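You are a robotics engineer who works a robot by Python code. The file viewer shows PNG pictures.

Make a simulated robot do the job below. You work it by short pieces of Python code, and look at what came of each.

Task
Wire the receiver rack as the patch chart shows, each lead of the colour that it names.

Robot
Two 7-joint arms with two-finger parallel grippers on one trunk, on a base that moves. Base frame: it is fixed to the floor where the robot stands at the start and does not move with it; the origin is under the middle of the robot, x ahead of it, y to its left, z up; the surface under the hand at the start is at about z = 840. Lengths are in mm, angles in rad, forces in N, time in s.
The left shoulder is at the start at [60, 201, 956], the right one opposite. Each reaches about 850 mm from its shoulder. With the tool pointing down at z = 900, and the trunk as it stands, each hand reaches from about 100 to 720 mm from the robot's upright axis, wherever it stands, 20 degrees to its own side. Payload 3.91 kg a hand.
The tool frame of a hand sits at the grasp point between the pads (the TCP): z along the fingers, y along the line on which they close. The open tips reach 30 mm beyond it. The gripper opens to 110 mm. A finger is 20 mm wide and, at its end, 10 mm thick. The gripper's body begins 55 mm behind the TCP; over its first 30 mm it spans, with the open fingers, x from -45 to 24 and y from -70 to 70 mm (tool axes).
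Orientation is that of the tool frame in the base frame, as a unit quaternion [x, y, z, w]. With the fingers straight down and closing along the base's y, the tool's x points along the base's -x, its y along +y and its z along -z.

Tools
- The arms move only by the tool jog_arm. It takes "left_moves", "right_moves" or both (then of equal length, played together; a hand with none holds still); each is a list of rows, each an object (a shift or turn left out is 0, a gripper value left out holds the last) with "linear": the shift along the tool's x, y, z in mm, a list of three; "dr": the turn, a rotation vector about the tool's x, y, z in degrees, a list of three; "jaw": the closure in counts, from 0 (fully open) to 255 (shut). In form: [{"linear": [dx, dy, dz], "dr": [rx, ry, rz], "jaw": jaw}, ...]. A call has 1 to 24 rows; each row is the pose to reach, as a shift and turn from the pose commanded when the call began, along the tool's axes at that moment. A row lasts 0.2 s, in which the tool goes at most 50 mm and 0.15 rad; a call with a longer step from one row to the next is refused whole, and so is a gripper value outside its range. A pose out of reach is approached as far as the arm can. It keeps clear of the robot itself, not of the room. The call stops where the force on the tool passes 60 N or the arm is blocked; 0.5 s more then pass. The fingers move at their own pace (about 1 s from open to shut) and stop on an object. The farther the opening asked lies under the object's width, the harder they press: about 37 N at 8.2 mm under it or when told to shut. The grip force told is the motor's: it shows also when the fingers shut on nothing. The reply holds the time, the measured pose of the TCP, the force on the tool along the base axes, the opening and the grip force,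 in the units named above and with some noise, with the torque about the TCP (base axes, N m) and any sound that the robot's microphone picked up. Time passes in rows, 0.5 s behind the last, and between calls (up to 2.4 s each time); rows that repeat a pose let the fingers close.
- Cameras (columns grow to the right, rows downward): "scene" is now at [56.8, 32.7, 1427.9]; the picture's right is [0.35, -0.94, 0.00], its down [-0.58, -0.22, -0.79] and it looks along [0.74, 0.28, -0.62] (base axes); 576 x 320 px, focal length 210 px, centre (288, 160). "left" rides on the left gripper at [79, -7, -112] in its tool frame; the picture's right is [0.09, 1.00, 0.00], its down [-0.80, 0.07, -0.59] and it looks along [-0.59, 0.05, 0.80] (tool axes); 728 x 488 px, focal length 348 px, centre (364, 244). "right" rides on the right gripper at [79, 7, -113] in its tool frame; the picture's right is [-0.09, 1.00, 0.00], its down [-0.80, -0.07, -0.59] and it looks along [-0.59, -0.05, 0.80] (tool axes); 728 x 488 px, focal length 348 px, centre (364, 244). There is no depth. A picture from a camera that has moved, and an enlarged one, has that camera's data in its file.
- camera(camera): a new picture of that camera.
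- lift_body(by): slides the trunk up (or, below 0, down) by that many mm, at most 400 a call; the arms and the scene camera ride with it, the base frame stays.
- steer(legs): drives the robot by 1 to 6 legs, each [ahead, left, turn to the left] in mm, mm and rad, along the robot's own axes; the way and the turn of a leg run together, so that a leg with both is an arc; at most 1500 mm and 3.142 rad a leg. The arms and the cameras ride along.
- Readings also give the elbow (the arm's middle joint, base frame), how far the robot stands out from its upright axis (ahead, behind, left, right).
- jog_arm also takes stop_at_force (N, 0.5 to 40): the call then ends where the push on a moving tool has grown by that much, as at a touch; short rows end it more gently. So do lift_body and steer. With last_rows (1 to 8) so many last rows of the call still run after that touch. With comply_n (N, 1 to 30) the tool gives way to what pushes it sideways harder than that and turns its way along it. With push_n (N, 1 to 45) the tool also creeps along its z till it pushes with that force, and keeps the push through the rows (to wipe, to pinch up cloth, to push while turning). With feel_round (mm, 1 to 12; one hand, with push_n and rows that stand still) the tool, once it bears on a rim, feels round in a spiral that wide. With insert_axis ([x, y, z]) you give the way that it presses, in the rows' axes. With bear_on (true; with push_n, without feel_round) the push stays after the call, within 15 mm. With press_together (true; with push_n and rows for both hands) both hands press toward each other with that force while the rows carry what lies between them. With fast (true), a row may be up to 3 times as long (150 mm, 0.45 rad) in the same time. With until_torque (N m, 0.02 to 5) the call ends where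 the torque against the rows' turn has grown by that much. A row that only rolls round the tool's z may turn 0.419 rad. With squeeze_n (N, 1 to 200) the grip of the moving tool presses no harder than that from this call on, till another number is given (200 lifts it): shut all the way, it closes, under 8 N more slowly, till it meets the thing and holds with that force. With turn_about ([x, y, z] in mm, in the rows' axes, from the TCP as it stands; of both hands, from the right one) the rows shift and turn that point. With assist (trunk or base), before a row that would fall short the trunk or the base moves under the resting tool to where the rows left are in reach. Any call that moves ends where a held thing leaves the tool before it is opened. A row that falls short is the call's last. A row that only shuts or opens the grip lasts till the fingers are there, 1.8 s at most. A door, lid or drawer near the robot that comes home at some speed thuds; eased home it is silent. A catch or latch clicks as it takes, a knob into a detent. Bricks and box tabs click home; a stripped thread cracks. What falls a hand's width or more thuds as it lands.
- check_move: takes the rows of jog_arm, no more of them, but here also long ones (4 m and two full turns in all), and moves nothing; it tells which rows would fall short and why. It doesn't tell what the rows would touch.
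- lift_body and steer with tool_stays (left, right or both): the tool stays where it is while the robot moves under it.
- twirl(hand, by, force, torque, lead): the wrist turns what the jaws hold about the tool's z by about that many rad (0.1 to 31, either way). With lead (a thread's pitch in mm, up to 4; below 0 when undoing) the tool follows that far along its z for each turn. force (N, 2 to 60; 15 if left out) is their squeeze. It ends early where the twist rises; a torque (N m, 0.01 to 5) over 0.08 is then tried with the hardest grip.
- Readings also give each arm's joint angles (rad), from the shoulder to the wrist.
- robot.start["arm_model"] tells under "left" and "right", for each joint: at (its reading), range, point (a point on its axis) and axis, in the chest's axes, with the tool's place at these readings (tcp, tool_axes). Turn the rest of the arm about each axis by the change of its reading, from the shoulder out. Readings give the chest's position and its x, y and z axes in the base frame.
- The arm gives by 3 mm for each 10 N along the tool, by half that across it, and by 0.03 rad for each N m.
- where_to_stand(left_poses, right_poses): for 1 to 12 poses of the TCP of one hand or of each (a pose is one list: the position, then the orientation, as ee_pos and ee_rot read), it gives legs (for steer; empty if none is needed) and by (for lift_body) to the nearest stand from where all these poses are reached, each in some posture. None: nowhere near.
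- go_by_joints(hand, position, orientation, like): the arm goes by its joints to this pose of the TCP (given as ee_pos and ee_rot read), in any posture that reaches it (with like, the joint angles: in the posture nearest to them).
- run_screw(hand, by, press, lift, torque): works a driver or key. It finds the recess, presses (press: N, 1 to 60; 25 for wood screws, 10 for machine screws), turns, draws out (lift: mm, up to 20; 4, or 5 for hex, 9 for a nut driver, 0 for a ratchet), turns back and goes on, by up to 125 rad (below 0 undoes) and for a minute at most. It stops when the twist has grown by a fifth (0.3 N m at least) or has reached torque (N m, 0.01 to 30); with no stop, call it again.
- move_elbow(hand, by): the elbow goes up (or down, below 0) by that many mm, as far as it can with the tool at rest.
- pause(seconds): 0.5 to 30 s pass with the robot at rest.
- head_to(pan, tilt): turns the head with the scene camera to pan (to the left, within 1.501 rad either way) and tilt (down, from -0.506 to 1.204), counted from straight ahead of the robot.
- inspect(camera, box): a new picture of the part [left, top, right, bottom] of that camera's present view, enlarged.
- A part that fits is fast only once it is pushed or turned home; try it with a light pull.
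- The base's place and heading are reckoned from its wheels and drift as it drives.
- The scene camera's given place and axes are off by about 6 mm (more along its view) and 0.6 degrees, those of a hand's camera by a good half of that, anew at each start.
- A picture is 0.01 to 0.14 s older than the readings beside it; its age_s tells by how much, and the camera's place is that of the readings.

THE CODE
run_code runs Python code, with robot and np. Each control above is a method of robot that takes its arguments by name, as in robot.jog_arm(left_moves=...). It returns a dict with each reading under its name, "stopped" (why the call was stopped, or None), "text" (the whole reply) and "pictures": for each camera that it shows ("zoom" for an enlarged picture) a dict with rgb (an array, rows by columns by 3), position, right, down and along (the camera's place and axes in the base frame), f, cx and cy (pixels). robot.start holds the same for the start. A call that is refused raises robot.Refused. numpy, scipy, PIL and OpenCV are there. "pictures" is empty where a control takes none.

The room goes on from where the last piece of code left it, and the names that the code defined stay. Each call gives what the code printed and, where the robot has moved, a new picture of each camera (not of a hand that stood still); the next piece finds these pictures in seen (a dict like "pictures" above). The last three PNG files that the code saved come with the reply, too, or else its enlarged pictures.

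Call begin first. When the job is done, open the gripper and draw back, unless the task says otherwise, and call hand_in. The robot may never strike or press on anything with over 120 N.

Request:
begin()

```text
The code runs in /workdir/runs/start0.
clock: 0.0
left_ee_pos: [343.7, 464.7, 984.5]
left_ee_rot: [0.0, 1.0, -0.001, -0.001]
left_force: [0.1, -0.1, 0.0]
left_moment: [-0.01, -0.03, -0.02]
left_grip_width: 110.2
left_gripper_force: 0.0
left_joint angles: [0.552, 0.047, 0.019, 1.611, -0.312, 1.312, -0.478]
left_elbow: [73.6, 324.5, 1268.1]
right_ee_pos: [396.8, -201.5, 1066.9]
right_ee_rot: [-0.001, 1.0, 0.0, -0.001]
right_force: [1.0, -0.3, 0.2]
right_moment: [0.0, 0.01, 0.0]
right_grip_width: 109.8
right_gripper_force: 0.0
right_joint angles: [-0.185, 0.127, 0.14, 1.566, -0.349, 1.566, 0.347]
right_elbow: [102.3, -308.5, 1271.2]
trunk travel left (down, up): [-400.0, 190.0]
robot x, y, heading: [1.4, 1.1, -0.001]
stands out: [445.0, 287.0, 534.0, 380.0]
chest position: [2.4, 0.7, 954.7]
chest axes: [[1.0, 0.0, -0.0012], [0.0, 1.0, -0.0004], [0.0012, 0.0004, 1.0]]
head pan, tilt: [0.36, 0.663]
at 0 s; pictures: scene, right, left
```

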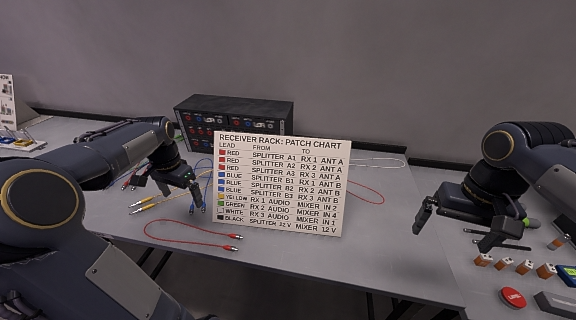

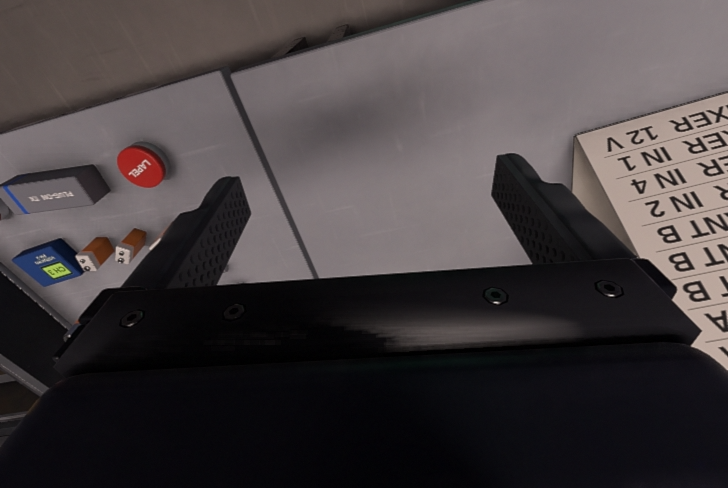

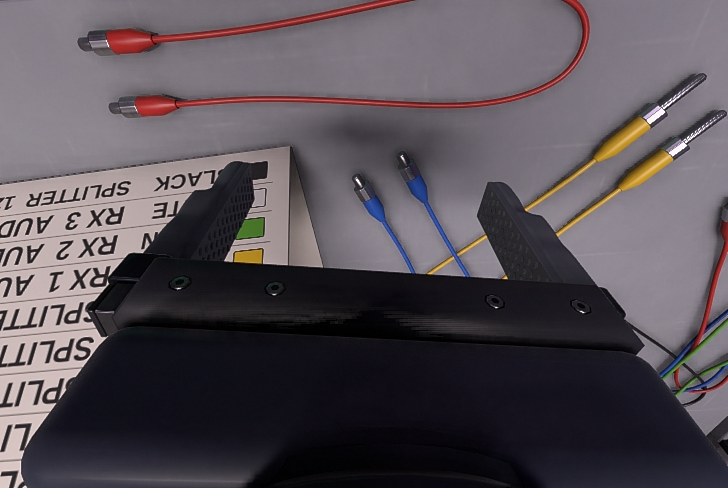

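```python
import json
print(robot.start.keys())
print(robot.start['arm_model'])
r=robot.inspect(camera='scene',box=[205,125,360,245])
print(r['text'])
r=robot.inspect(camera='scene',box=[160,85,310,165])
r=robot.inspect(camera='scene',box=[100,140,260,260])
```

```text
dict_keys(['stopped', 'text', 'clock', 'left_ee_pos', 'left_ee_rot', 'left_force', 'left_moment', 'left_grip_width', 'left_gripper_force', 'left_joint angles', 'left_elbow', 'right_ee_pos', 'right_ee_rot', 'right_force', 'right_moment', 'right_grip_width', 'right_gripper_force', 'right_joint angles', 'right_elbow', 'trunk travel left (down, up)', 'robot x, y, heading', 'stands out', 'chest position', 'chest axes', 'head pan, tilt', 'pictures', 'arm_model'])
{'left': {'at': [0.55065, 0.0473, 0.01885, 1.61164, -0.31154, 1.31196, -0.47752], 'range': [[-2.25147, 2.25147], [-1.46608, 2.05949], [-2.56563, 2.56563], [0.03491, 2.6529], [-2.86234, 2.86234], [-2.00713, 2.00713], [-3.00197, 3.00197]], 'point': [[59.0, 145.9, -150.8], [58.9, 201.0, 0.4], [62.8, 238.0, 94.7], [72.1, 324.5, 314.7], [157.9, 368.8, 289.3], [340.1, 463.1, 235.3], [340.2, 463.2, 165.3]], 'axis': [[-0.0011, 0.3425, 0.9395], [-0.5229, 0.8006, -0.2925], [-0.0392, -0.3654, -0.9301], [-0.5068, 0.8094, -0.2966], [-0.8589, -0.4445, 0.2547], [-0.4597, 0.8881, -0.0001], [-0.0013, -0.0005, 1.0]], 'slides': [False, False, False, False, False, False, False], 'tcp': [340.4, 463.3, 30.3], 'tool_axes': [[-1.0, 0.0, -0.0013], [0.0, 1.0, 0.0005], [0.0013, 0.0005, -1.0]]}, 'right': {'at': [-0.18553, 0.12741, 0.1398, 1.56573, -0.34854, 1.56643, 0.34732], 'range': [[-2.25147, 2.25147], [-1.46608, 2.05949], [-2.56563, 2.56563], [0.03491, 2.6529], [-2.86234, 2.86234], [-2.00713, 2.00713], [-3.00197, 3.00197]], 'point': [[59.0, -146.6, -151.0], [58.9, -201.8, 0.2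], [71.4, -234.1, 95.5], [100.7, -309.5, 317.9], [194.6, -275.5, 317.6], [394.1, -203.3, 316.9], [394.2, -203.2, 246.9]], 'axis': [[0.0011, 0.3433, -0.9392], [-0.1849, 0.9231, 0.3372], [0.1239, -0.3185, 0.9398], [-0.319, 0.884, 0.3417], [0.9403, 0.3405, -0.0031], [-0.3405, 0.9403, 0.0002], [0.0012, 0.0006, -1.0]], 'slides': [False, False, False, False, False, False, False], 'tcp': [394.3, -203.1, 111.9], 'tool_axes': [[-1.0, 0.0, -0.0012], [0.0, 1.0, 0.0006], [0.0012, 0.0006, -1.0]]}}
2.67 times; it has an f, cx and cy of its own
at 0 s; pictures: 002_zoom.png, 003_zoom.png, 004_zoom.png
```

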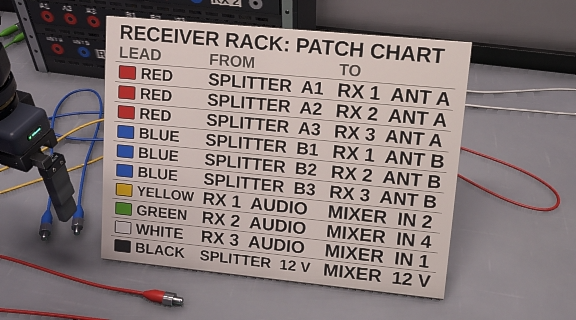

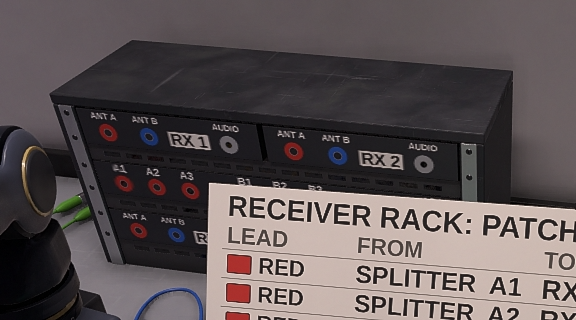

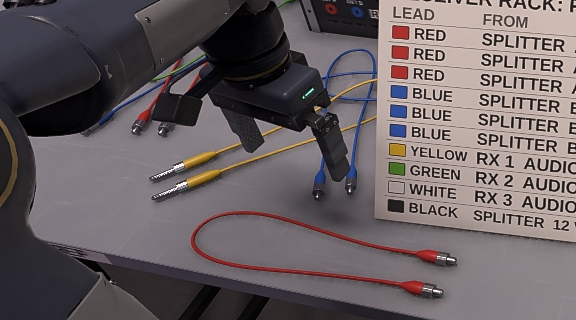

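```python
import numpy as np, cv2, math
from scipy.spatial.transform import Rotation as Rot
from PIL import Image
np.set_printoptions(precision=1,suppress=True,linewidth=150)
def ray(p,u,v):
    d=np.array(p['along'])+np.array(p['right'])*(u-p['cx'])/p['f']+np.array(p['down'])*(v-p['cy'])/p['f']
    return np.array(p['position'],float),d/np.linalg.norm(d)
def onz(p,u,v,z=840):
    o,d=ray(p,u,v); return o+d*(z-o[2])/d[2]
def onplane(p,u,v,P,n):
    o,d=ray(p,u,v); return o+d*np.dot(np.array(P)-o,n)/np.dot(d,n)
def proj(p,X):
    d=np.array(X,float)-np.array(p['position'])
    z=d@np.array(p['along'])
    return np.array([p['cx']+p['f']*(d@np.array(p['right']))/z,p['cy']+p['f']*(d@np.array(p['down']))/z])
def tri(obs):
    A=np.zeros((3,3));b=np.zeros(3)
    for p,u,v in obs:
        o,d=ray(p,u,v);M=np.eye(3)-np.outer(d,d);A+=M;b+=M@o
    X=np.linalg.solve(A,b)
    return X,[float(np.linalg.norm(np.cross(X-ray(p,u,v)[0],ray(p,u,v)[1]))) for p,u,v in obs]
S0=robot.start['pictures']
p=S0['scene']
print({k:(v if k!='rgb' else v.shape) for k,v in p.items()})
for n,uv in dict(edge1=(150,243),edge2=(460,310),back1=(405,165),back0=(50,115),chartL=(213,221),chartR=(341,236),rackL=(188,153),red=(235,237)).items():
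    print(n,onz(p,*uv))
p=S0['left']
for n,uv in dict(red=(130,42),red2=(150,105),chart=(291,146)).items():
    print(n,onz(p,*uv))
```

```text
{'position': array([  56.8,   32.7, 1427.9]), 'right': array([ 0.4, -0.9,  0. ]), 'down': array([-0.6, -0.2, -0.8]), 'along': array([ 0.7,  0.3, -0.6]), 'f': 210.3, 'cx': 288.0, 'cy': 160.0, 'age_s': 0.131, 'rgb': (320, 576, 3)}
edge1 [233.1 543.5 840. ]
edge2 [ 362.8 -288.2  840. ]
back1 [ 907.2 -197.4  840. ]
back0 [ 662.9 1847.   840. ]
chartL [365.7 414.  840. ]
chartR [459.4   8.5 840. ]
rackL [643.  759.1 840. ]
red [340.7 314.4 840. ]
red [305.  310.2 840. ]
red2 [343.9 312.4 840. ]
chart [365.2 411.  840. ]
at 0 s; pictures: none, as the robot has not moved
```

```python
r=robot.lift_body(by=180); print(r['text'])
r=robot.head_to(pan=0.85,tilt=0.75); print(r['text'])
```

```text
clock: 2.8
left_ee_pos: [343.3, 463.4, 1164.3]
left_ee_rot: [0.0, 1.0, -0.001, -0.001]
left_force: [0.5, 0.5, 0.6]
left_moment: [-0.02, -0.01, 0.02]
left_grip_width: 110.2
left_gripper_force: 0.0
left_joint angles: [0.545, 0.049, 0.01, 1.611, -0.311, 1.312, -0.478]
left_elbow: [75.2, 323.7, 1451.1]
right_ee_pos: [397.8, -202.1, 1245.9]
right_ee_rot: [-0.001, 1.0, 0.0, -0.002]
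right_force: [-0.1, 0.1, -0.2]
right_moment: [0.01, 0.04, 0.0]
right_grip_width: 109.8
right_gripper_force: 0.0
right_joint angles: [-0.188, 0.129, 0.136, 1.562, -0.349, 1.569, 0.347]
right_elbow: [100.1, -307.6, 1453.6]
trunk travel left (down, up): [-580.0, 10.0]
robot x, y, heading: [1.4, 1.1, -0.001]
stands out: [446.0, 287.0, 535.0, 380.0]
chest position: [1.9, 0.7, 1133.5]
chest axes: [[1.0, 0.0, -0.0012], [0.0, 1.0, -0.0004], [0.0012, 0.0004, 1.0]]
head pan, tilt: [0.36, 0.663]
clock: 4.1
left_ee_pos: [343.3, 463.3, 1164.7]
left_ee_rot: [0.0, 1.0, -0.001, -0.001]
left_force: [0.0, 0.3, -0.2]
left_moment: [0.02, -0.06, 0.01]
left_grip_width: 110.2
left_gripper_force: 0.0
left_joint angles: [0.543, 0.049, 0.01, 1.609, -0.311, 1.314, -0.478]
left_elbow: [75.2, 323.7, 1451.1]
right_ee_pos: [397.4, -202.3, 1246.0]
right_ee_rot: [-0.001, 1.0, 0.0, -0.001]
right_force: [-0.4, 0.1, 0.7]
right_moment: [0.03, 0.02, -0.01]
right_grip_width: 109.8
right_gripper_force: 0.1
right_joint angles: [-0.188, 0.127, 0.136, 1.564, -0.349, 1.569, 0.347]
right_elbow: [102.3, -310.0, 1449.4]
trunk travel left (down, up): [-580.0, 10.0]
robot x, y, heading: [1.4, 1.1, -0.001]
stands out: [445.0, 287.0, 535.0, 380.0]
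chest position: [1.8, 0.7, 1133.6]
chest axes: [[1.0, 0.0, -0.0012], [0.0, 1.0, -0.0005], [0.0012, 0.0005, 1.0]]
head pan, tilt: [0.85, 0.75]
at 4 s; pictures: scene, right, left
```

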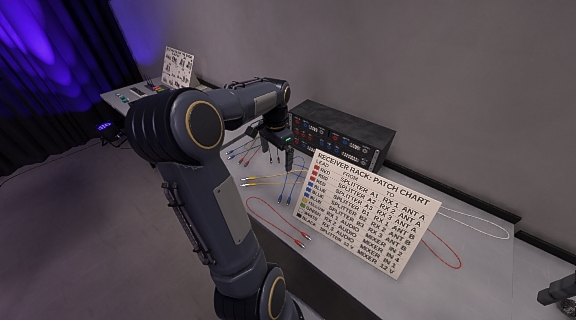

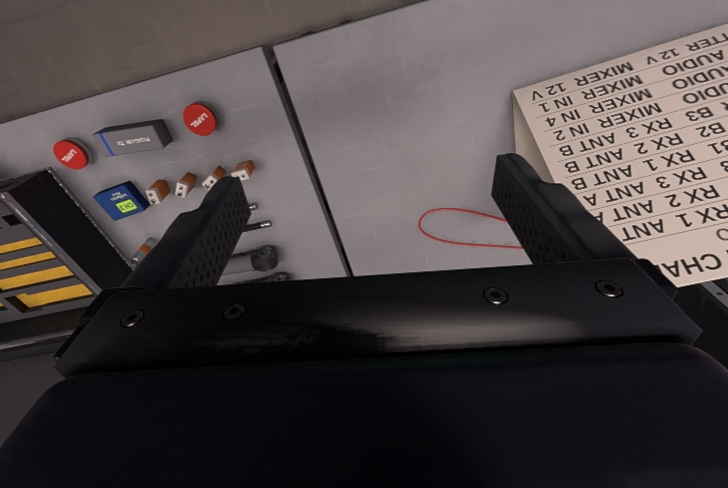

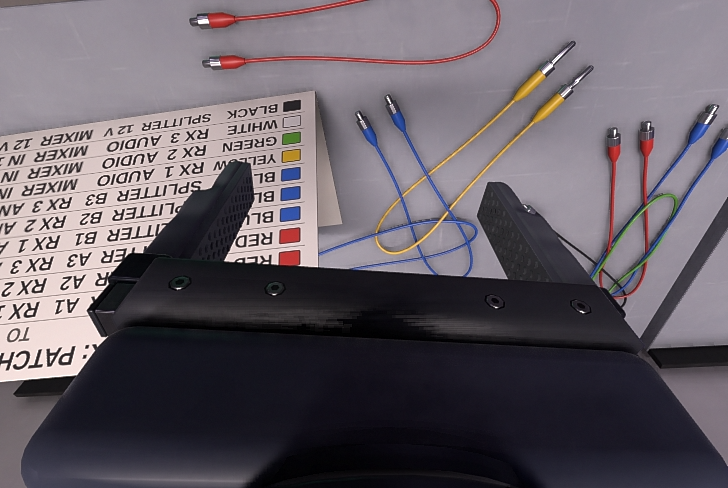

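```python
ST={}
def upd(r):
    for k,v in r.items():
        if k not in('pictures','text'): ST[k]=v
    return r
upd(r)
def pos(h): return np.array(ST[h+'_ee_pos'],float)
def rot(h): return Rot.from_quat(ST[h+'_ee_rot'])
def frc(h): return np.array(ST[h+'_force'],float)
def brief(h=None):
    for a in ([h] if h else ['left','right']):
        R=rot(a).as_matrix()
        print(a,'p',pos(a),'z',np.round(R[:,2],3).tolist(),'y',np.round(R[:,1],3).tolist(),'F',frc(a),'w',ST[a+'_grip_width'],'gf',ST[a+'_gripper_force'],'q',np.round(ST[a+'_joint angles'],2).tolist(),'elb',ST[a+'_elbow'])
    if ST.get('stopped'): print('STOPPED',ST['stopped'])
def mkR(z,y):
    z=np.array(z,float);z/=np.linalg.norm(z);y=np.array(y,float);y-=z*(y@z);y/=np.linalg.norm(y)
    return Rot.from_matrix(np.c_[np.cross(y,z),y,z])
def rows_to(h,P,R=None,step=40,astep=0.12,jaw=None,n=None,p0=None,R0=None):
    p0=pos(h) if p0 is None else p0; R0=rot(h) if R0 is None else R0
    R=R0 if R is None else R
    d=R0.inv().apply(np.array(P,float)-p0); rv=(R0.inv()*R).as_rotvec()
    if n is None: n=int(max(1,math.ceil(np.linalg.norm(d)/step),math.ceil(np.linalg.norm(rv)/astep)))
    rows=[]
    for i in range(1,n+1):
        row={'linear':(d*i/n).tolist(),'dr':np.degrees(rv*i/n).tolist()}
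        if jaw is not None: row['jaw']=jaw
        rows.append(row)
    return rows
def move(h,P,R=None,step=40,astep=0.12,jaw=None,**kw):
    R=rot(h) if R is None else R
    while True:
        rows=rows_to(h,P,R,step,astep,jaw)
        last=len(rows)<=24
        r=upd(robot.jog_arm(**{h+'_moves':rows[:24]},**kw))
        if r['stopped']: print('stopped:',r['stopped']); break
        if last: break
    return r
def check(h,P,R=None):
    r=robot.check_move(**{h+'_moves':rows_to(h,P,R,n=8)}); print(r['text']); return r
def cam(c): return robot.camera(camera=c)['pictures'][c]
def save(img,name,flip=False):
    a=img['rgb'] if isinstance(img,dict) else img
    if flip: a=a[::-1,::-1]
    Image.fromarray(np.ascontiguousarray(a)).save(name)
DOWN=mkR([0,0,-1],[0,1,0])
check('left',[400,640,1250],mkR([0.2,0,-1],[0,1,0]))
r=move('left',[400,640,1250],mkR([0.2,0,-1],[0,1,0])); print(r['text'])
```

```text
every row is in reach
clock: 6.3
left_ee_pos: [397.0, 641.2, 1250.4]
left_ee_rot: [0.002, 0.995, -0.001, 0.099]
left_force: [-0.4, -0.6, 0.6]
left_moment: [0.0, 0.0, 0.03]
left_grip_width: 110.2
left_gripper_force: 0.1
left_joint angles: [0.77, 0.449, -0.066, 0.642, -0.054, 1.66, -0.876]
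left_elbow: [166.4, 401.6, 1387.1]
right_ee_pos: [396.3, -202.0, 1246.6]
right_ee_rot: [-0.001, 1.0, -0.001, -0.001]
right_force: [0.3, -0.3, -0.6]
right_moment: [0.03, 0.04, 0.01]
right_grip_width: 109.8
right_gripper_force: 0.1
right_joint angles: [-0.188, 0.127, 0.138, 1.566, -0.349, 1.569, 0.347]
right_elbow: [102.3, -310.0, 1449.4]
left joints allow a turn about the tool's z of: [2.269, -4.014]
trunk travel left (down, up): [-580.0, 10.0]
robot x, y, heading: [1.4, 1.1, -0.001]
stands out: [445.0, 287.0, 711.0, 380.0]
chest position: [2.0, 1.1, 1133.6]
chest axes: [[1.0, 0.0, -0.0013], [0.0, 1.0, -0.0008], [0.0013, 0.0008, 1.0]]
head pan, tilt: [0.85, 0.75]
at 6 s; pictures: scene, left
```

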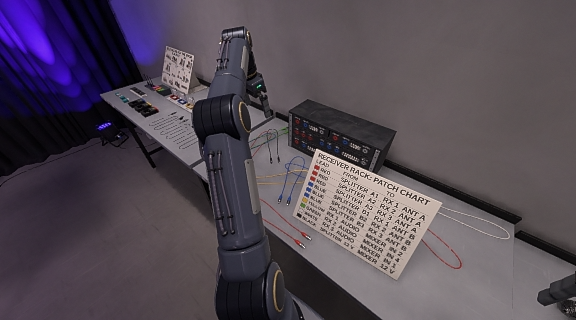

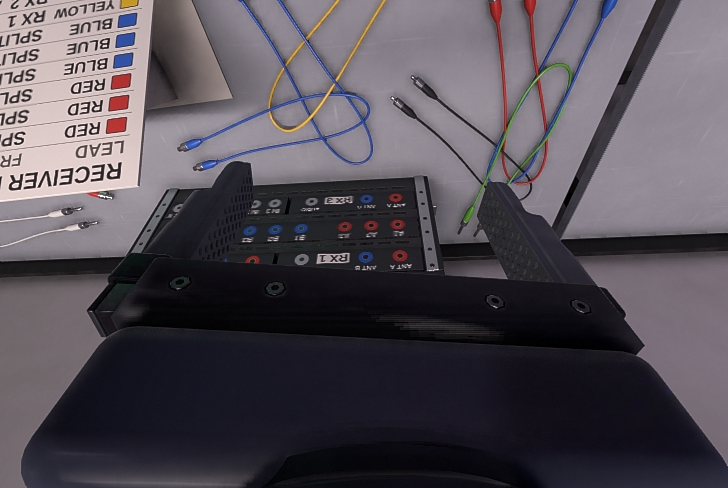

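```python
V={}
V['a']=seen['left']; V['sa']=seen['scene']
r=move('left',[430,600,1300],mkR([0.0,0,-1],[0,1,0])); brief('left')
V['b']=cam('left'); save(V['b'],'b.png',True)
check('left',[560,480,1330],mkR([0.25,0,-1],[0,1,0]))
```

```text
left p [ 424.1  605.7 1290.5] z [0.04, 0.01, -0.999] y [-0.008, 1.0, 0.01] F [-0.2 -0.1  0.2] w 110.2 gf 0.0 q [0.56, 0.63, -0.34, 0.25, -0.02, 2.0, -0.82] elb [230.4, 396.3, 1355.7]
left hand would fall short: row 6, 7, 8 (row 6: joint 6 at its end (1 is at the shoulder); short by 12.0 mm and 0.017 rad; no clear posture reaches the last pose from here; it does with the base 100.0 mm ahead and 0.0 to the left; it does with the tool turned by [0.349, -0.367, 0.087] rad about the base axes; with assist the robot looks for a place from which the rows are in reach)
at 7 s; pictures: scene, left, b.png
```

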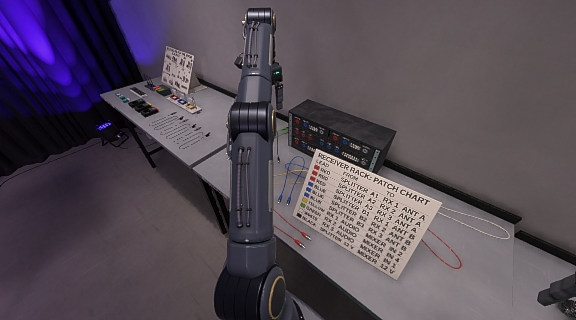

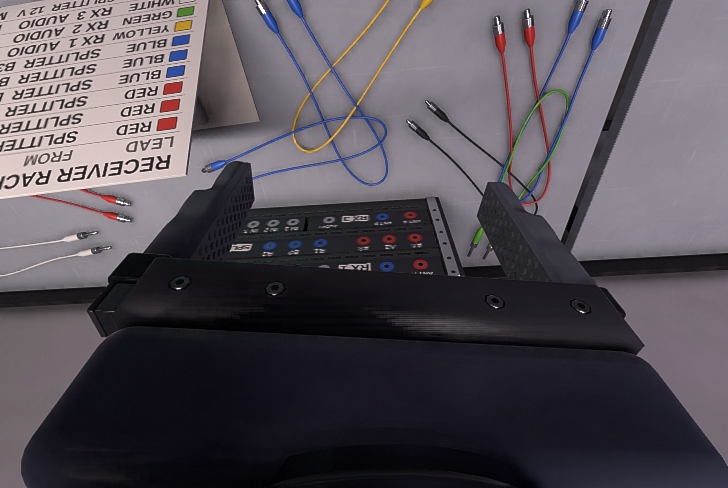

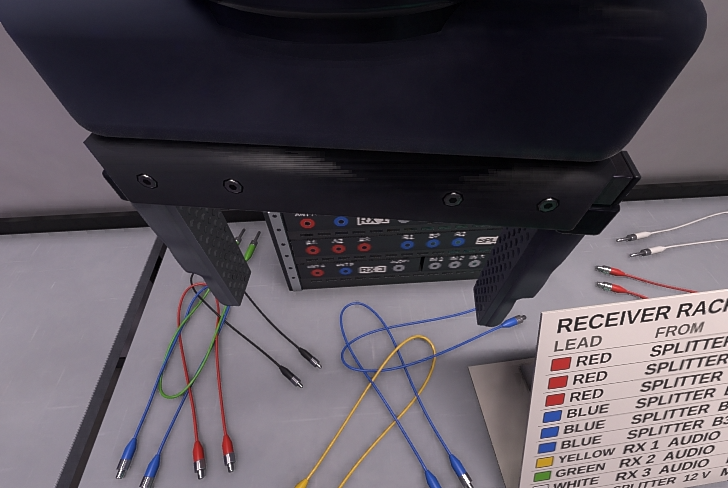

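```python
a=V['a'];b=V['b'];s=V['sa'];s0=S0['scene']
print('chart top left',tri([(a,139,187),(b,186,175),(s,319,148),(s0,214,131)]))
print('chart top right',tri([(s,443,202),(s0,351,141)]))
print('chart bot left',tri([(s,293,215),(s0,213,221),(S0['left'],291,146)]))
print('chart bot right',tri([(s,398,279),(s0,341,236)]))
print('base back left',onz(a,232,98),onz(b,258,121))
print('rack bot left',onz(a,427,176),onz(b,437,197), tri([(a,427,176),(b,437,197)]))
print('rack bot right',onz(a,165,189))
print('rack top left front',tri([(s,289,112),(s0,173,109)]),'top left back',tri([(s,308,99),(s0,194,96)]))
print('rack top right front',tri([(s,382,148),(s0,286,121)]),'top right back',tri([(s,396,130),(s0,293,103)]))
for n,(u,v,u2,v2) in dict(rx3A=(395,198,410,216),A1=(397,226,415,238),rx1A=(400,256,420,265),B3=(249,231,269,246)).items():
    print(n,tri([(a,u,v),(b,u2,v2)]))
for n,uv in dict(white1=(82,236),white2=(98,250),red1=(120,201),red2=(120,216),blk1=(435,108),blk2=(417,128),r1=(500,35),r2=(530,27),b1=(577,12),b2=(600,28),bb=(213,166),g1=(477,238),tl0=(660,0),tl1=(567,242),back=(100,290)).items():
    print(n,onz(b,*uv,846))
```

```text
chart top left (array([ 511.2,  443.9, 1098.7]), [0.9184289825297471, 2.3246870995802777, 2.6843843747542353, 4.92746707713121])
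chart top right (array([ 606.5,   42.2, 1092.9]), [0.5868812651493744, 0.5868812651493757])
chart bot left (array([362.5, 411.6, 843.3]), [2.6427782678947103, 1.3214810832989925, 1.327557364512251])
chart bot right (array([448.6,   8.3, 856.3]), [0.9472195914549701, 0.9472195914549236])
base back left [551.  449.5 840. ] [552.8 447.5 840. ]
rack bot left [662.5 767.2 840. ] [665.7 765.9 840. ] (array([679.3, 773.2, 816.6]), [0.19258139970563046, 0.1925813997056814])
rack bot right [738.4 290.6 840. ]
rack top left front (array([ 640.2,  752. , 1064.2]), [1.1425873877742176, 1.1425873877741204]) top left back (array([ 844.7,  824.6, 1035.8]), [1.9667952682411078, 1.966795268241179])
rack top right front (array([ 811.9,  327.2, 1004.5]), [1.3031026094385716, 1.3031026094385156]) top right back (array([ 946.2,  343.2, 1029.8]), [1.0039787677210366, 1.0039787677210543])
rx3A (array([684.7, 712.8, 881. ]), [1.181589173142201, 1.181589173142416])
A1 (array([672.9, 710.3, 961.2]), [0.7442766377118959, 0.7442766377119474])
rx1A (array([ 685.7,  714.4, 1010.8]), [0.6947971491895146, 0.694797149189597])
B3 (array([720.7, 473.9, 948.9]), [0.7853996940899252, 0.7853996940898529])
white1 [815.3  78.1 846. ]
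white2 [850.3  95.9 846. ]
red1 [724.  181.1 846. ]
red2 [758.7 169.7 846. ]
blk1 [504.7 724.8 846. ]
blk2 [538.4 702.9 846. ]
r1 [399.6 792.4 846. ]
r2 [386.6 830.  846. ]
b1 [364.2 885.9 846. ]
b2 [378.7 926.  846. ]
bb [636.4 364.4 846. ]
g1 [749.2 866.3 846. ]
tl0 [341.3 988.3 846. ]
tl1 [ 742.8 1052.9  846. ]
back [972.8  55.3 846. ]
at 7 s; pictures: none, as the robot has not moved
```

```python
r=upd(robot.head_to(pan=0.0,tilt=1.2))
check('right',[200,-350,1050],mkR([-0.5,0.1,-1],[0,1,0]))
print(robot.where_to_stand(left_poses=[[700,600,900,*mkR([0.5,0.08,-0.87],[0,1,0]).as_quat()]])['text'])
```

```text
every row is in reach
legs: [[150.0, 75.0, 0.0]]
by: 0.0
at 9 s; pictures: scene
```

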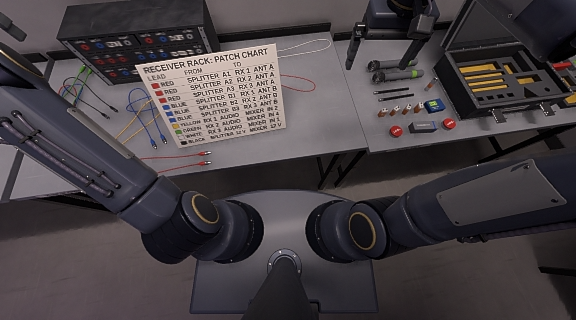

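```python
V['s2']=seen['scene']
r=move('right',[230,-380,1080],mkR([-0.45,0.35,-1],[0,1,0])); brief('right')
V['c']=cam('right'); save(V['c'],'c.png',True)
```

```text
right p [ 230.2 -380.1 1078.6] z [-0.39, 0.307, -0.868] y [0.127, 0.952, 0.28] F [ 0.5 -0.5  0.4] w 109.8 gf 0.0 q [0.33, 0.1, -0.33, 1.94, -0.22, 1.43, -0.46] elb [91.4, -327.7, 1449.4]
at 12 s; pictures: scene, right, c.png
```

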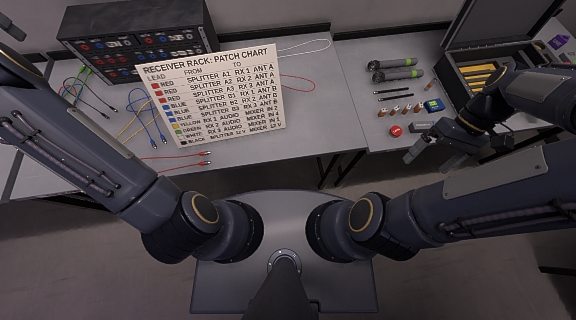

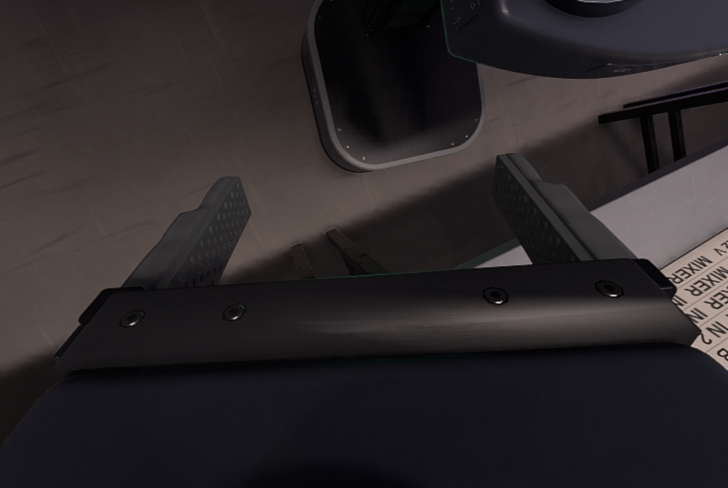

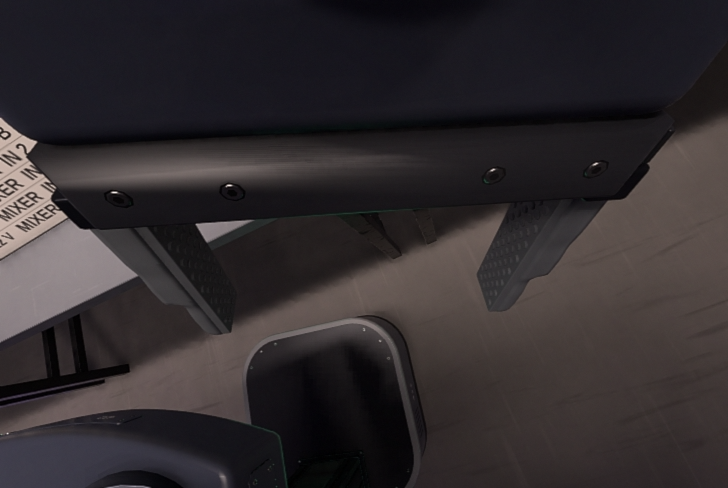

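```python
c=V['c']
TH=0.157
U=np.array([math.cos(TH),math.sin(TH),0]);W=np.array([-math.sin(TH),math.cos(TH),0]);Z=np.array([0,0,1.])
def T(X): X=np.array(X,float); return np.array([X@U,X@W,X[2]])
for z in (200,300):
    print('base',z,onz(c,358,168,z),onz(c,465,143,z),onz(c,318,95,z),onz(c,480,100,z))
for n,uv in dict(footL=(600,118),footL2=(625,105),footR=(332,232),footR2=(297,246)).items(): print(n,T(onz(c,*uv,20)))
print('edge',T(onz(c,728,143,840)),T(onz(c,470,267,840)),T(onz(V['s2'],30,197)),T(onz(V['s2'],360,150)))
s2=V['s2']
for z in (950,1000,1050): print('chest front',z,onz(s2,284,190,z),onz(c,575,78,z),onz(c,450,55,z))
im=c['rgb'].astype(float); im=np.clip(255*(im/255)**0.5,0,255).astype(np.uint8); save(im,'c2.png',True)
r=robot.inspect(camera='scene',box=[0,120,380,260]); 
im=r['pictures']['zoom']['rgb'].astype(float); im=np.clip(255*(im/255)**0.5,0,255).astype(np.uint8); save(im,'c3.png')
```

```text
base 200 [ 212.3 -168.7  200. ] [208.2 182.9 200. ] [  -2.  -236.3  200. ] [ 91.6 253.8 200. ]
base 300 [ 211.4 -192.5  300. ] [207.7 124.4 300. ] [  18.3 -253.4  300. ] [102.6 188.3 300. ]
footL [364.6 849.7  20. ]
footL2 [355.9 980.3  20. ]
footR [ 361.1 -324.8   20. ]
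footR2 [ 357.9 -453.9   20. ]
edge [314.3 170.4 840. ] [ 314.5 -260.9  840. ] [311.9 857.1 840. ] [ 307.7 -322.8  840. ]
chest front 950 [174.6  13.1 950. ] [ 171.4 -145.8  950. ] [ 138.  -258.1  950. ]
chest front 1000 [ 162.9   12.1 1000. ] [ 177.5 -196.1 1000. ] [ 150.4 -286.9 1000. ]
chest front 1050 [ 151.2   11.2 1050. ] [ 183.5 -246.4 1050. ] [ 162.9 -315.8 1050. ]
at 12 s; pictures: c2.png, c3.png
```

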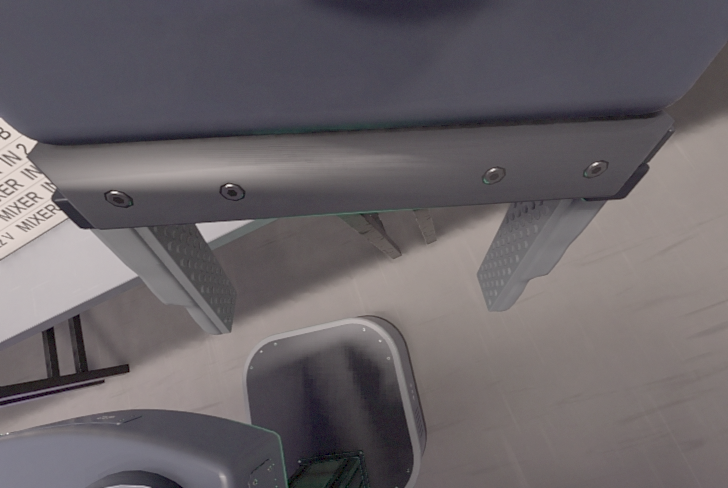

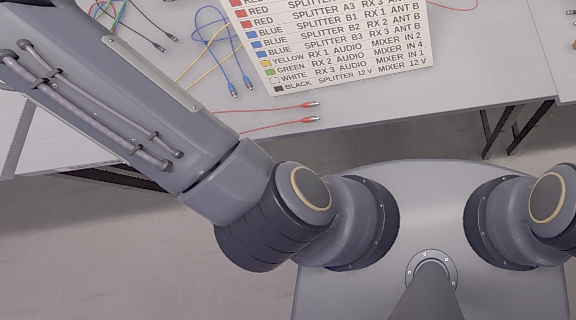

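```python
r=move('right',[330,-300,1230],DOWN); 
r=move('left',[330,480,1230],DOWN); brief()
r=upd(robot.steer(legs=[[0,0,0.157],[0,360,0]])); print(r['stopped'],ST['robot x, y, heading'])
r=upd(robot.head_to(pan=0.0,tilt=0.95)); print(r['text'])
```

```text
left p [ 329.4  479.3 1232.9] z [0.002, -0.0, -1.0] y [0.002, 1.0, 0.0] F [-1.   0.1 -0.3] w 110.2 gf 0.0 q [0.21, 0.0, -0.33, 1.43, -0.3, 1.52, -0.55] elb [62.7, 318.3, 1454.4]
right p [ 328.6 -297.9 1230.8] z [0.004, 0.0, -1.0] y [0.0, 1.0, 0.0] F [ 0.1 -0.9  0.8] w 109.8 gf 0.0 q [0.01, -0.13, 0.04, 1.76, -0.34, 1.52, 0.05] elb [17.9, -314.7, 1452.6]
None [-54.8, 360.4, 0.162]
clock: 19.8
left_ee_pos: [195.2, 882.5, 1232.6]
left_ee_rot: [-0.078, 0.997, -0.001, 0.0]
left_force: [-0.6, 0.0, 0.1]
left_moment: [0.02, -0.02, 0.01]
left_grip_width: 110.2
left_gripper_force: 0.1
left_joint angles: [0.206, 0.005, -0.326, 1.433, -0.297, 1.524, -0.546]
left_elbow: [-43.6, 678.7, 1452.1]
right_ee_pos: [319.0, 116.1, 1230.1]
right_ee_rot: [-0.08, 0.997, 0.0, 0.001]
right_force: [-0.8, 0.1, -0.4]
right_moment: [0.0, 0.0, 0.0]
right_grip_width: 109.8
right_gripper_force: 0.1
right_joint angles: [0.01, -0.129, 0.044, 1.759, -0.344, 1.52, 0.052]
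right_elbow: [11.6, 48.6, 1453.2]
trunk travel left (down, up): [-580.0, 10.0]
robot x, y, heading: [-54.7, 360.3, 0.162]
stands out: [381.0, 287.0, 549.0, 377.0]
chest position: [-54.1, 358.4, 1136.0]
chest axes: [[0.9872, 0.1595, -0.0009], [-0.1595, 0.9872, -0.0003], [0.0008, 0.0004, 1.0]]
head pan, tilt: [0.002, 0.951]
at 20 s; pictures: scene, right, left
```

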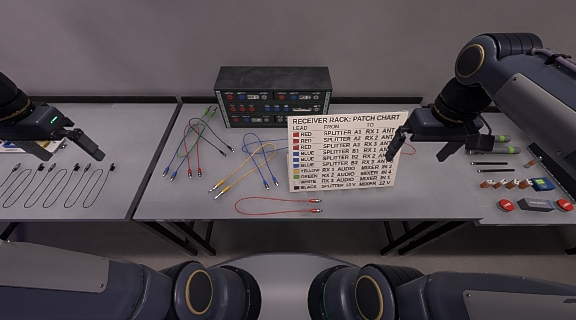

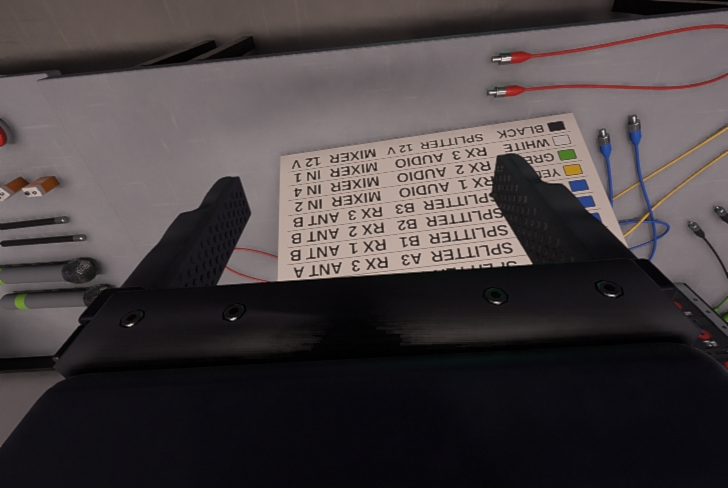

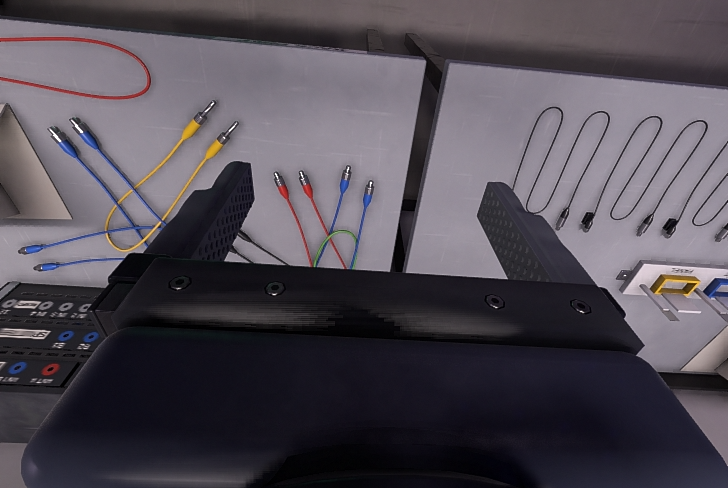

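```python
V['s3']=seen['scene']
r=robot.inspect(camera='scene',box=[210,75,345,150]); V['rackz0']=r['pictures']['zoom']
r=upd(robot.steer(legs=[[95,0,0]],stop_at_force=15)); print(r['stopped'],ST['robot x, y, heading'],T([*ST['robot x, y, heading'][:2],0]))
r=upd(robot.head_to(pan=0.0,tilt=0.9))
r=robot.inspect(camera='scene',box=[200,85,362,175]); V['rackz1']=r['pictures']['zoom']
r=robot.inspect(camera='scene',box=[130,115,370,250]); V['tabz1']=r['pictures']['zoom']
```

```text
None [40.3, 372.7, 0.161] [ 98.1 361.8   0. ]
at 23 s; pictures: scene, right, left, 028_zoom.png, 031_zoom.png, 032_zoom.png
```

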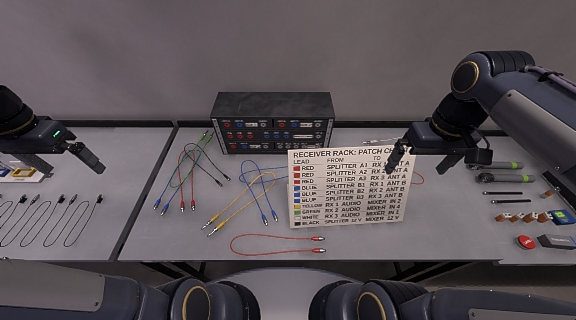

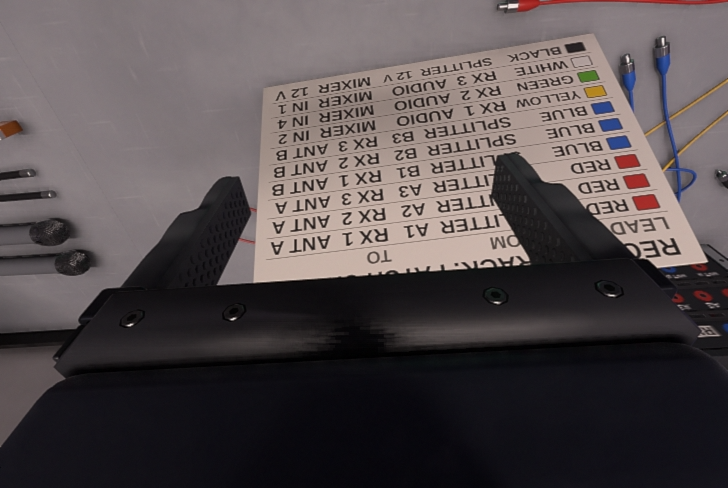

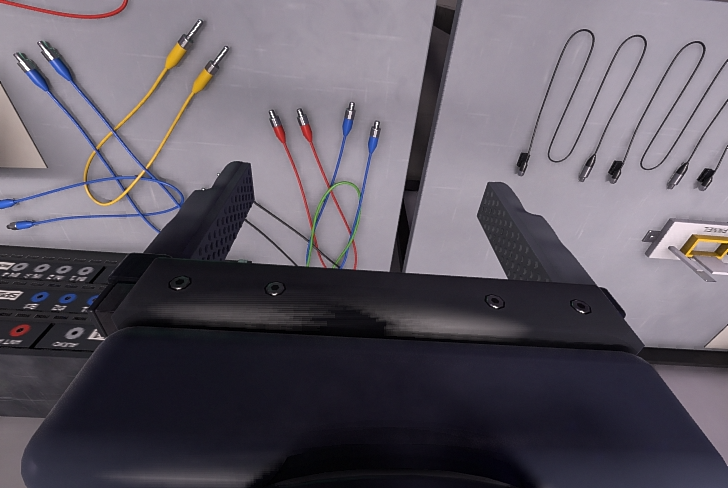

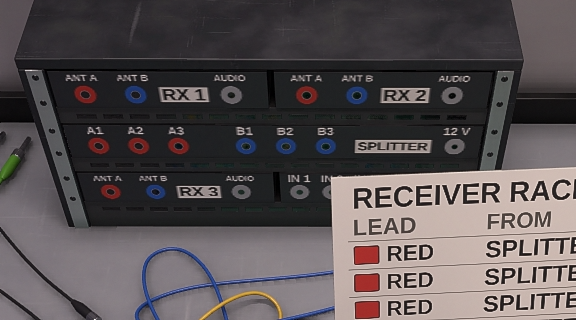

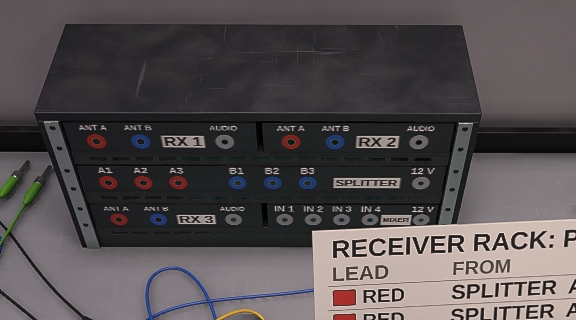

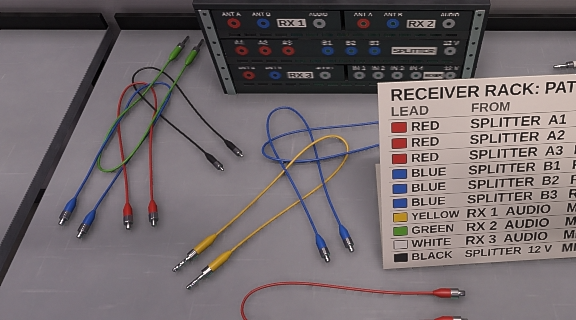

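```python
def B(t): t=np.array(t,float); return t[0]*U+t[1]*W+t[2]*Z
def RT(tilt,yaw=0.0,roll=0.0):
    # config A: plug heading yaw (deg, from +u to the left), fingers leaning forward by tilt from the vertical
    return Rot.from_euler('z',TH+math.radians(yaw))*Rot.from_euler('x',math.radians(roll))*Rot.from_euler('y',-math.radians(tilt))*DOWN
def tb(h=None):
    for a in ([h] if h else ['left','right']):
        R=rot(a).as_matrix()
        print(a,'T',T(pos(a)),'z',np.round(T(R[:,2]),3).tolist(),'y',np.round(T(R[:,1]),3).tolist(),'F',T(frc(a)),'w',ST[a+'_grip_width'],'gf',ST[a+'_gripper_force'],'q',np.round(ST[a+'_joint angles'],2).tolist(),'elb',T(ST[a+'_elbow']))
    if ST.get('stopped'): print('STOPPED',ST['stopped'])
def mv(h,t,R=None,**kw): return move(h,B(t),R,**kw)
tb()
print(RT(30).as_matrix())
check('left',B([600,600,1080]),RT(25))
r=mv('left',[560,620,1150],RT(20)); 
r=mv('left',[620,560,1020],RT(35)); tb('left')
V['r1']=cam('left'); save(V['r1'],'r1.png',True)
```

```text
left T [ 425.2  845.4 1232.5] z [-0.0, -0.002, -1.0] y [-0.005, 1.0, -0.002] F [ 0.3  0.2 -0.3] w 110.2 gf 0.0 q [0.21, 0.0, -0.33, 1.43, -0.3, 1.52, -0.55] elb [ 158.2  679.9 1452.2]
right T [ 430.4   65.7 1231.2] z [0.002, 0.002, -1.0] y [-0.007, 1.0, 0.002] F [-0.2  0.8  0.1] w 109.8 gf 0.0 q [0.01, -0.13, 0.04, 1.76, -0.34, 1.52, 0.05] elb [ 114.7   48.  1452.6]
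[[-0.9 -0.2  0.5]
 [-0.1  1.   0.1]
 [-0.5  0.  -0.9]]
every row is in reach
left T [ 619.1  559.4 1018.9] z [0.571, 0.001, -0.821] y [0.004, 1.0, 0.005] F [ 0.3  0.6 -0.3] w 110.2 gf 0.0 q [-0.5, 0.55, -0.53, 2.02, -1.13, 0.09, 1.1] elb [ 313.1  583.6 1431.4]
at 27 s; pictures: scene, left, r1.png
```

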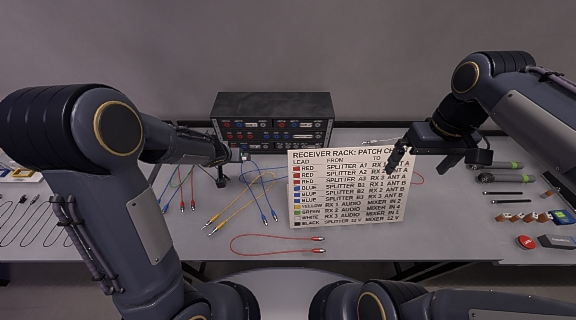

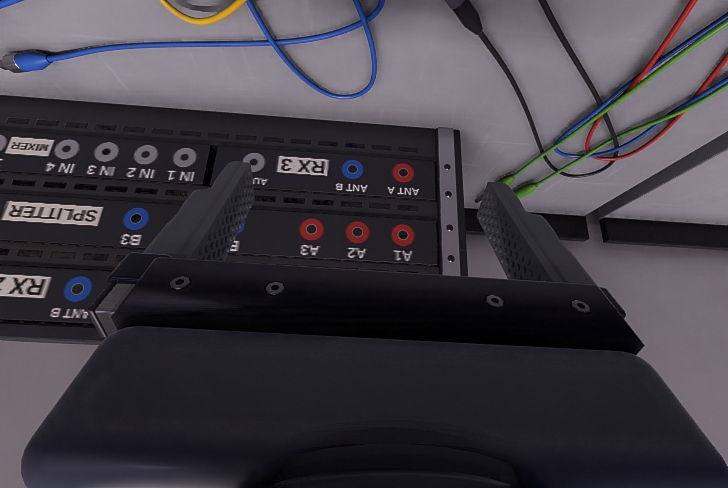

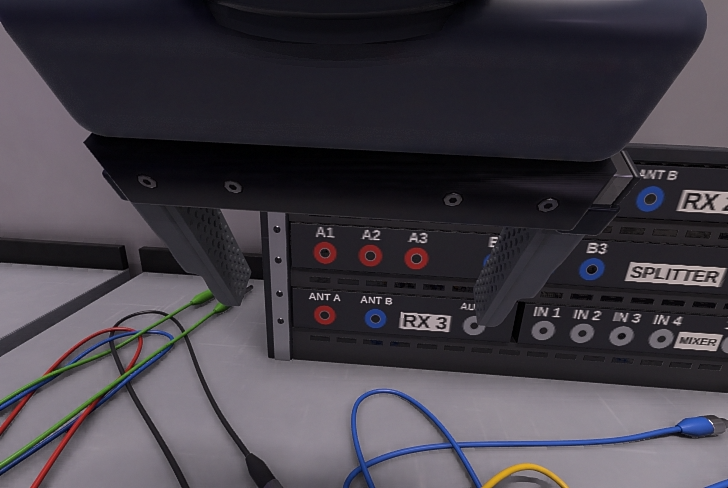

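```python
def shot(h):
    r=upd(robot.pause(seconds=0.5))
    p=dict(cam(h)); p['tp']=pos(h); p['tR']=rot(h); p['h']=h
    return p
CAL=[shot('left')]
for t,R in [([640,540,1080],RT(50)),([660,600,1060],RT(45,-25)),([620,520,1130],RT(40,-20)),([650,480,1110],RT(35,0)),([600,640,1010],RT(55,-15))]:
    r=mv('left',t,R); tb('left'); CAL.append(shot('left'))
def sheet(ims,name,cols=2,sc=1.0,flip=True):
    A=[(i['rgb'] if isinstance(i,dict) else i) for i in ims]
    A=[a[::-1,::-1] if flip else a for a in A]
    hh=max(a.shape[0] for a in A);ww=max(a.shape[1] for a in A)
    rows=math.ceil(len(A)/cols); out=np.zeros((hh*rows,ww*cols,3),np.uint8)
    for i,a in enumerate(A): out[(i//cols)*hh:(i//cols)*hh+a.shape[0],(i%cols)*ww:(i%cols)*ww+a.shape[1]]=a
    if sc!=1: out=cv2.resize(out,None,fx=sc,fy=sc,interpolation=cv2.INTER_AREA)
    Image.fromarray(out).save(name)
sheet(CAL,'cal.png',2)
```

```text
left T [ 640.8  541.2 1079.9] z [0.768, -0.003, -0.64] y [0.003, 1.0, -0.001] F [ 0.  -0.5  0.1] w 110.2 gf 0.0 q [-1.04, 0.77, -1.18, 2.06, -0.89, -0.3, 1.13] elb [ 275.6  461.5 1433.3]
left T [ 658.6  600.5 1060.4] z [0.643, -0.299, -0.705] y [0.422, 0.907, 0.0] F [0.  0.  0.9] w 110.2 gf 0.0 q [-0.57, 0.66, -1.02, 1.87, -1.62, -0.66, 1.23] elb [ 329.4  551.8 1423.9]
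left T [ 621.3  518.8 1130.3] z [0.6, -0.218, -0.77] y [0.34, 0.94, -0.002] F [ 0.5 -0.1 -0.7] w 110.2 gf 0.1 q [-1.14, 0.64, -1.34, 1.92, -2.04, -0.58, 1.92] elb [ 239.8  486.7 1449.5]
left T [ 650.   481.1 1109.2] z [0.581, 0.0, -0.814] y [-0.001, 1.0, -0.0] F [ 0.4 -0.5  0.4] w 110.2 gf 0.0 q [-1.21, 1.02, -1.43, 1.79, -2.05, -0.64, 2.52] elb [ 261.6  371.8 1393.5]
left T [ 599.9  640.  1009.8] z [0.788, -0.215, -0.577] y [0.261, 0.965, -0.003] F [-0.7 -0.9 -0.1] w 110.2 gf 0.1 q [-0.51, 0.83, -1.16, 2.17, -0.97, -1.0, 0.68] elb [ 374.3  531.3 1390.5]
at 37 s; pictures: scene, left, cal.png
```

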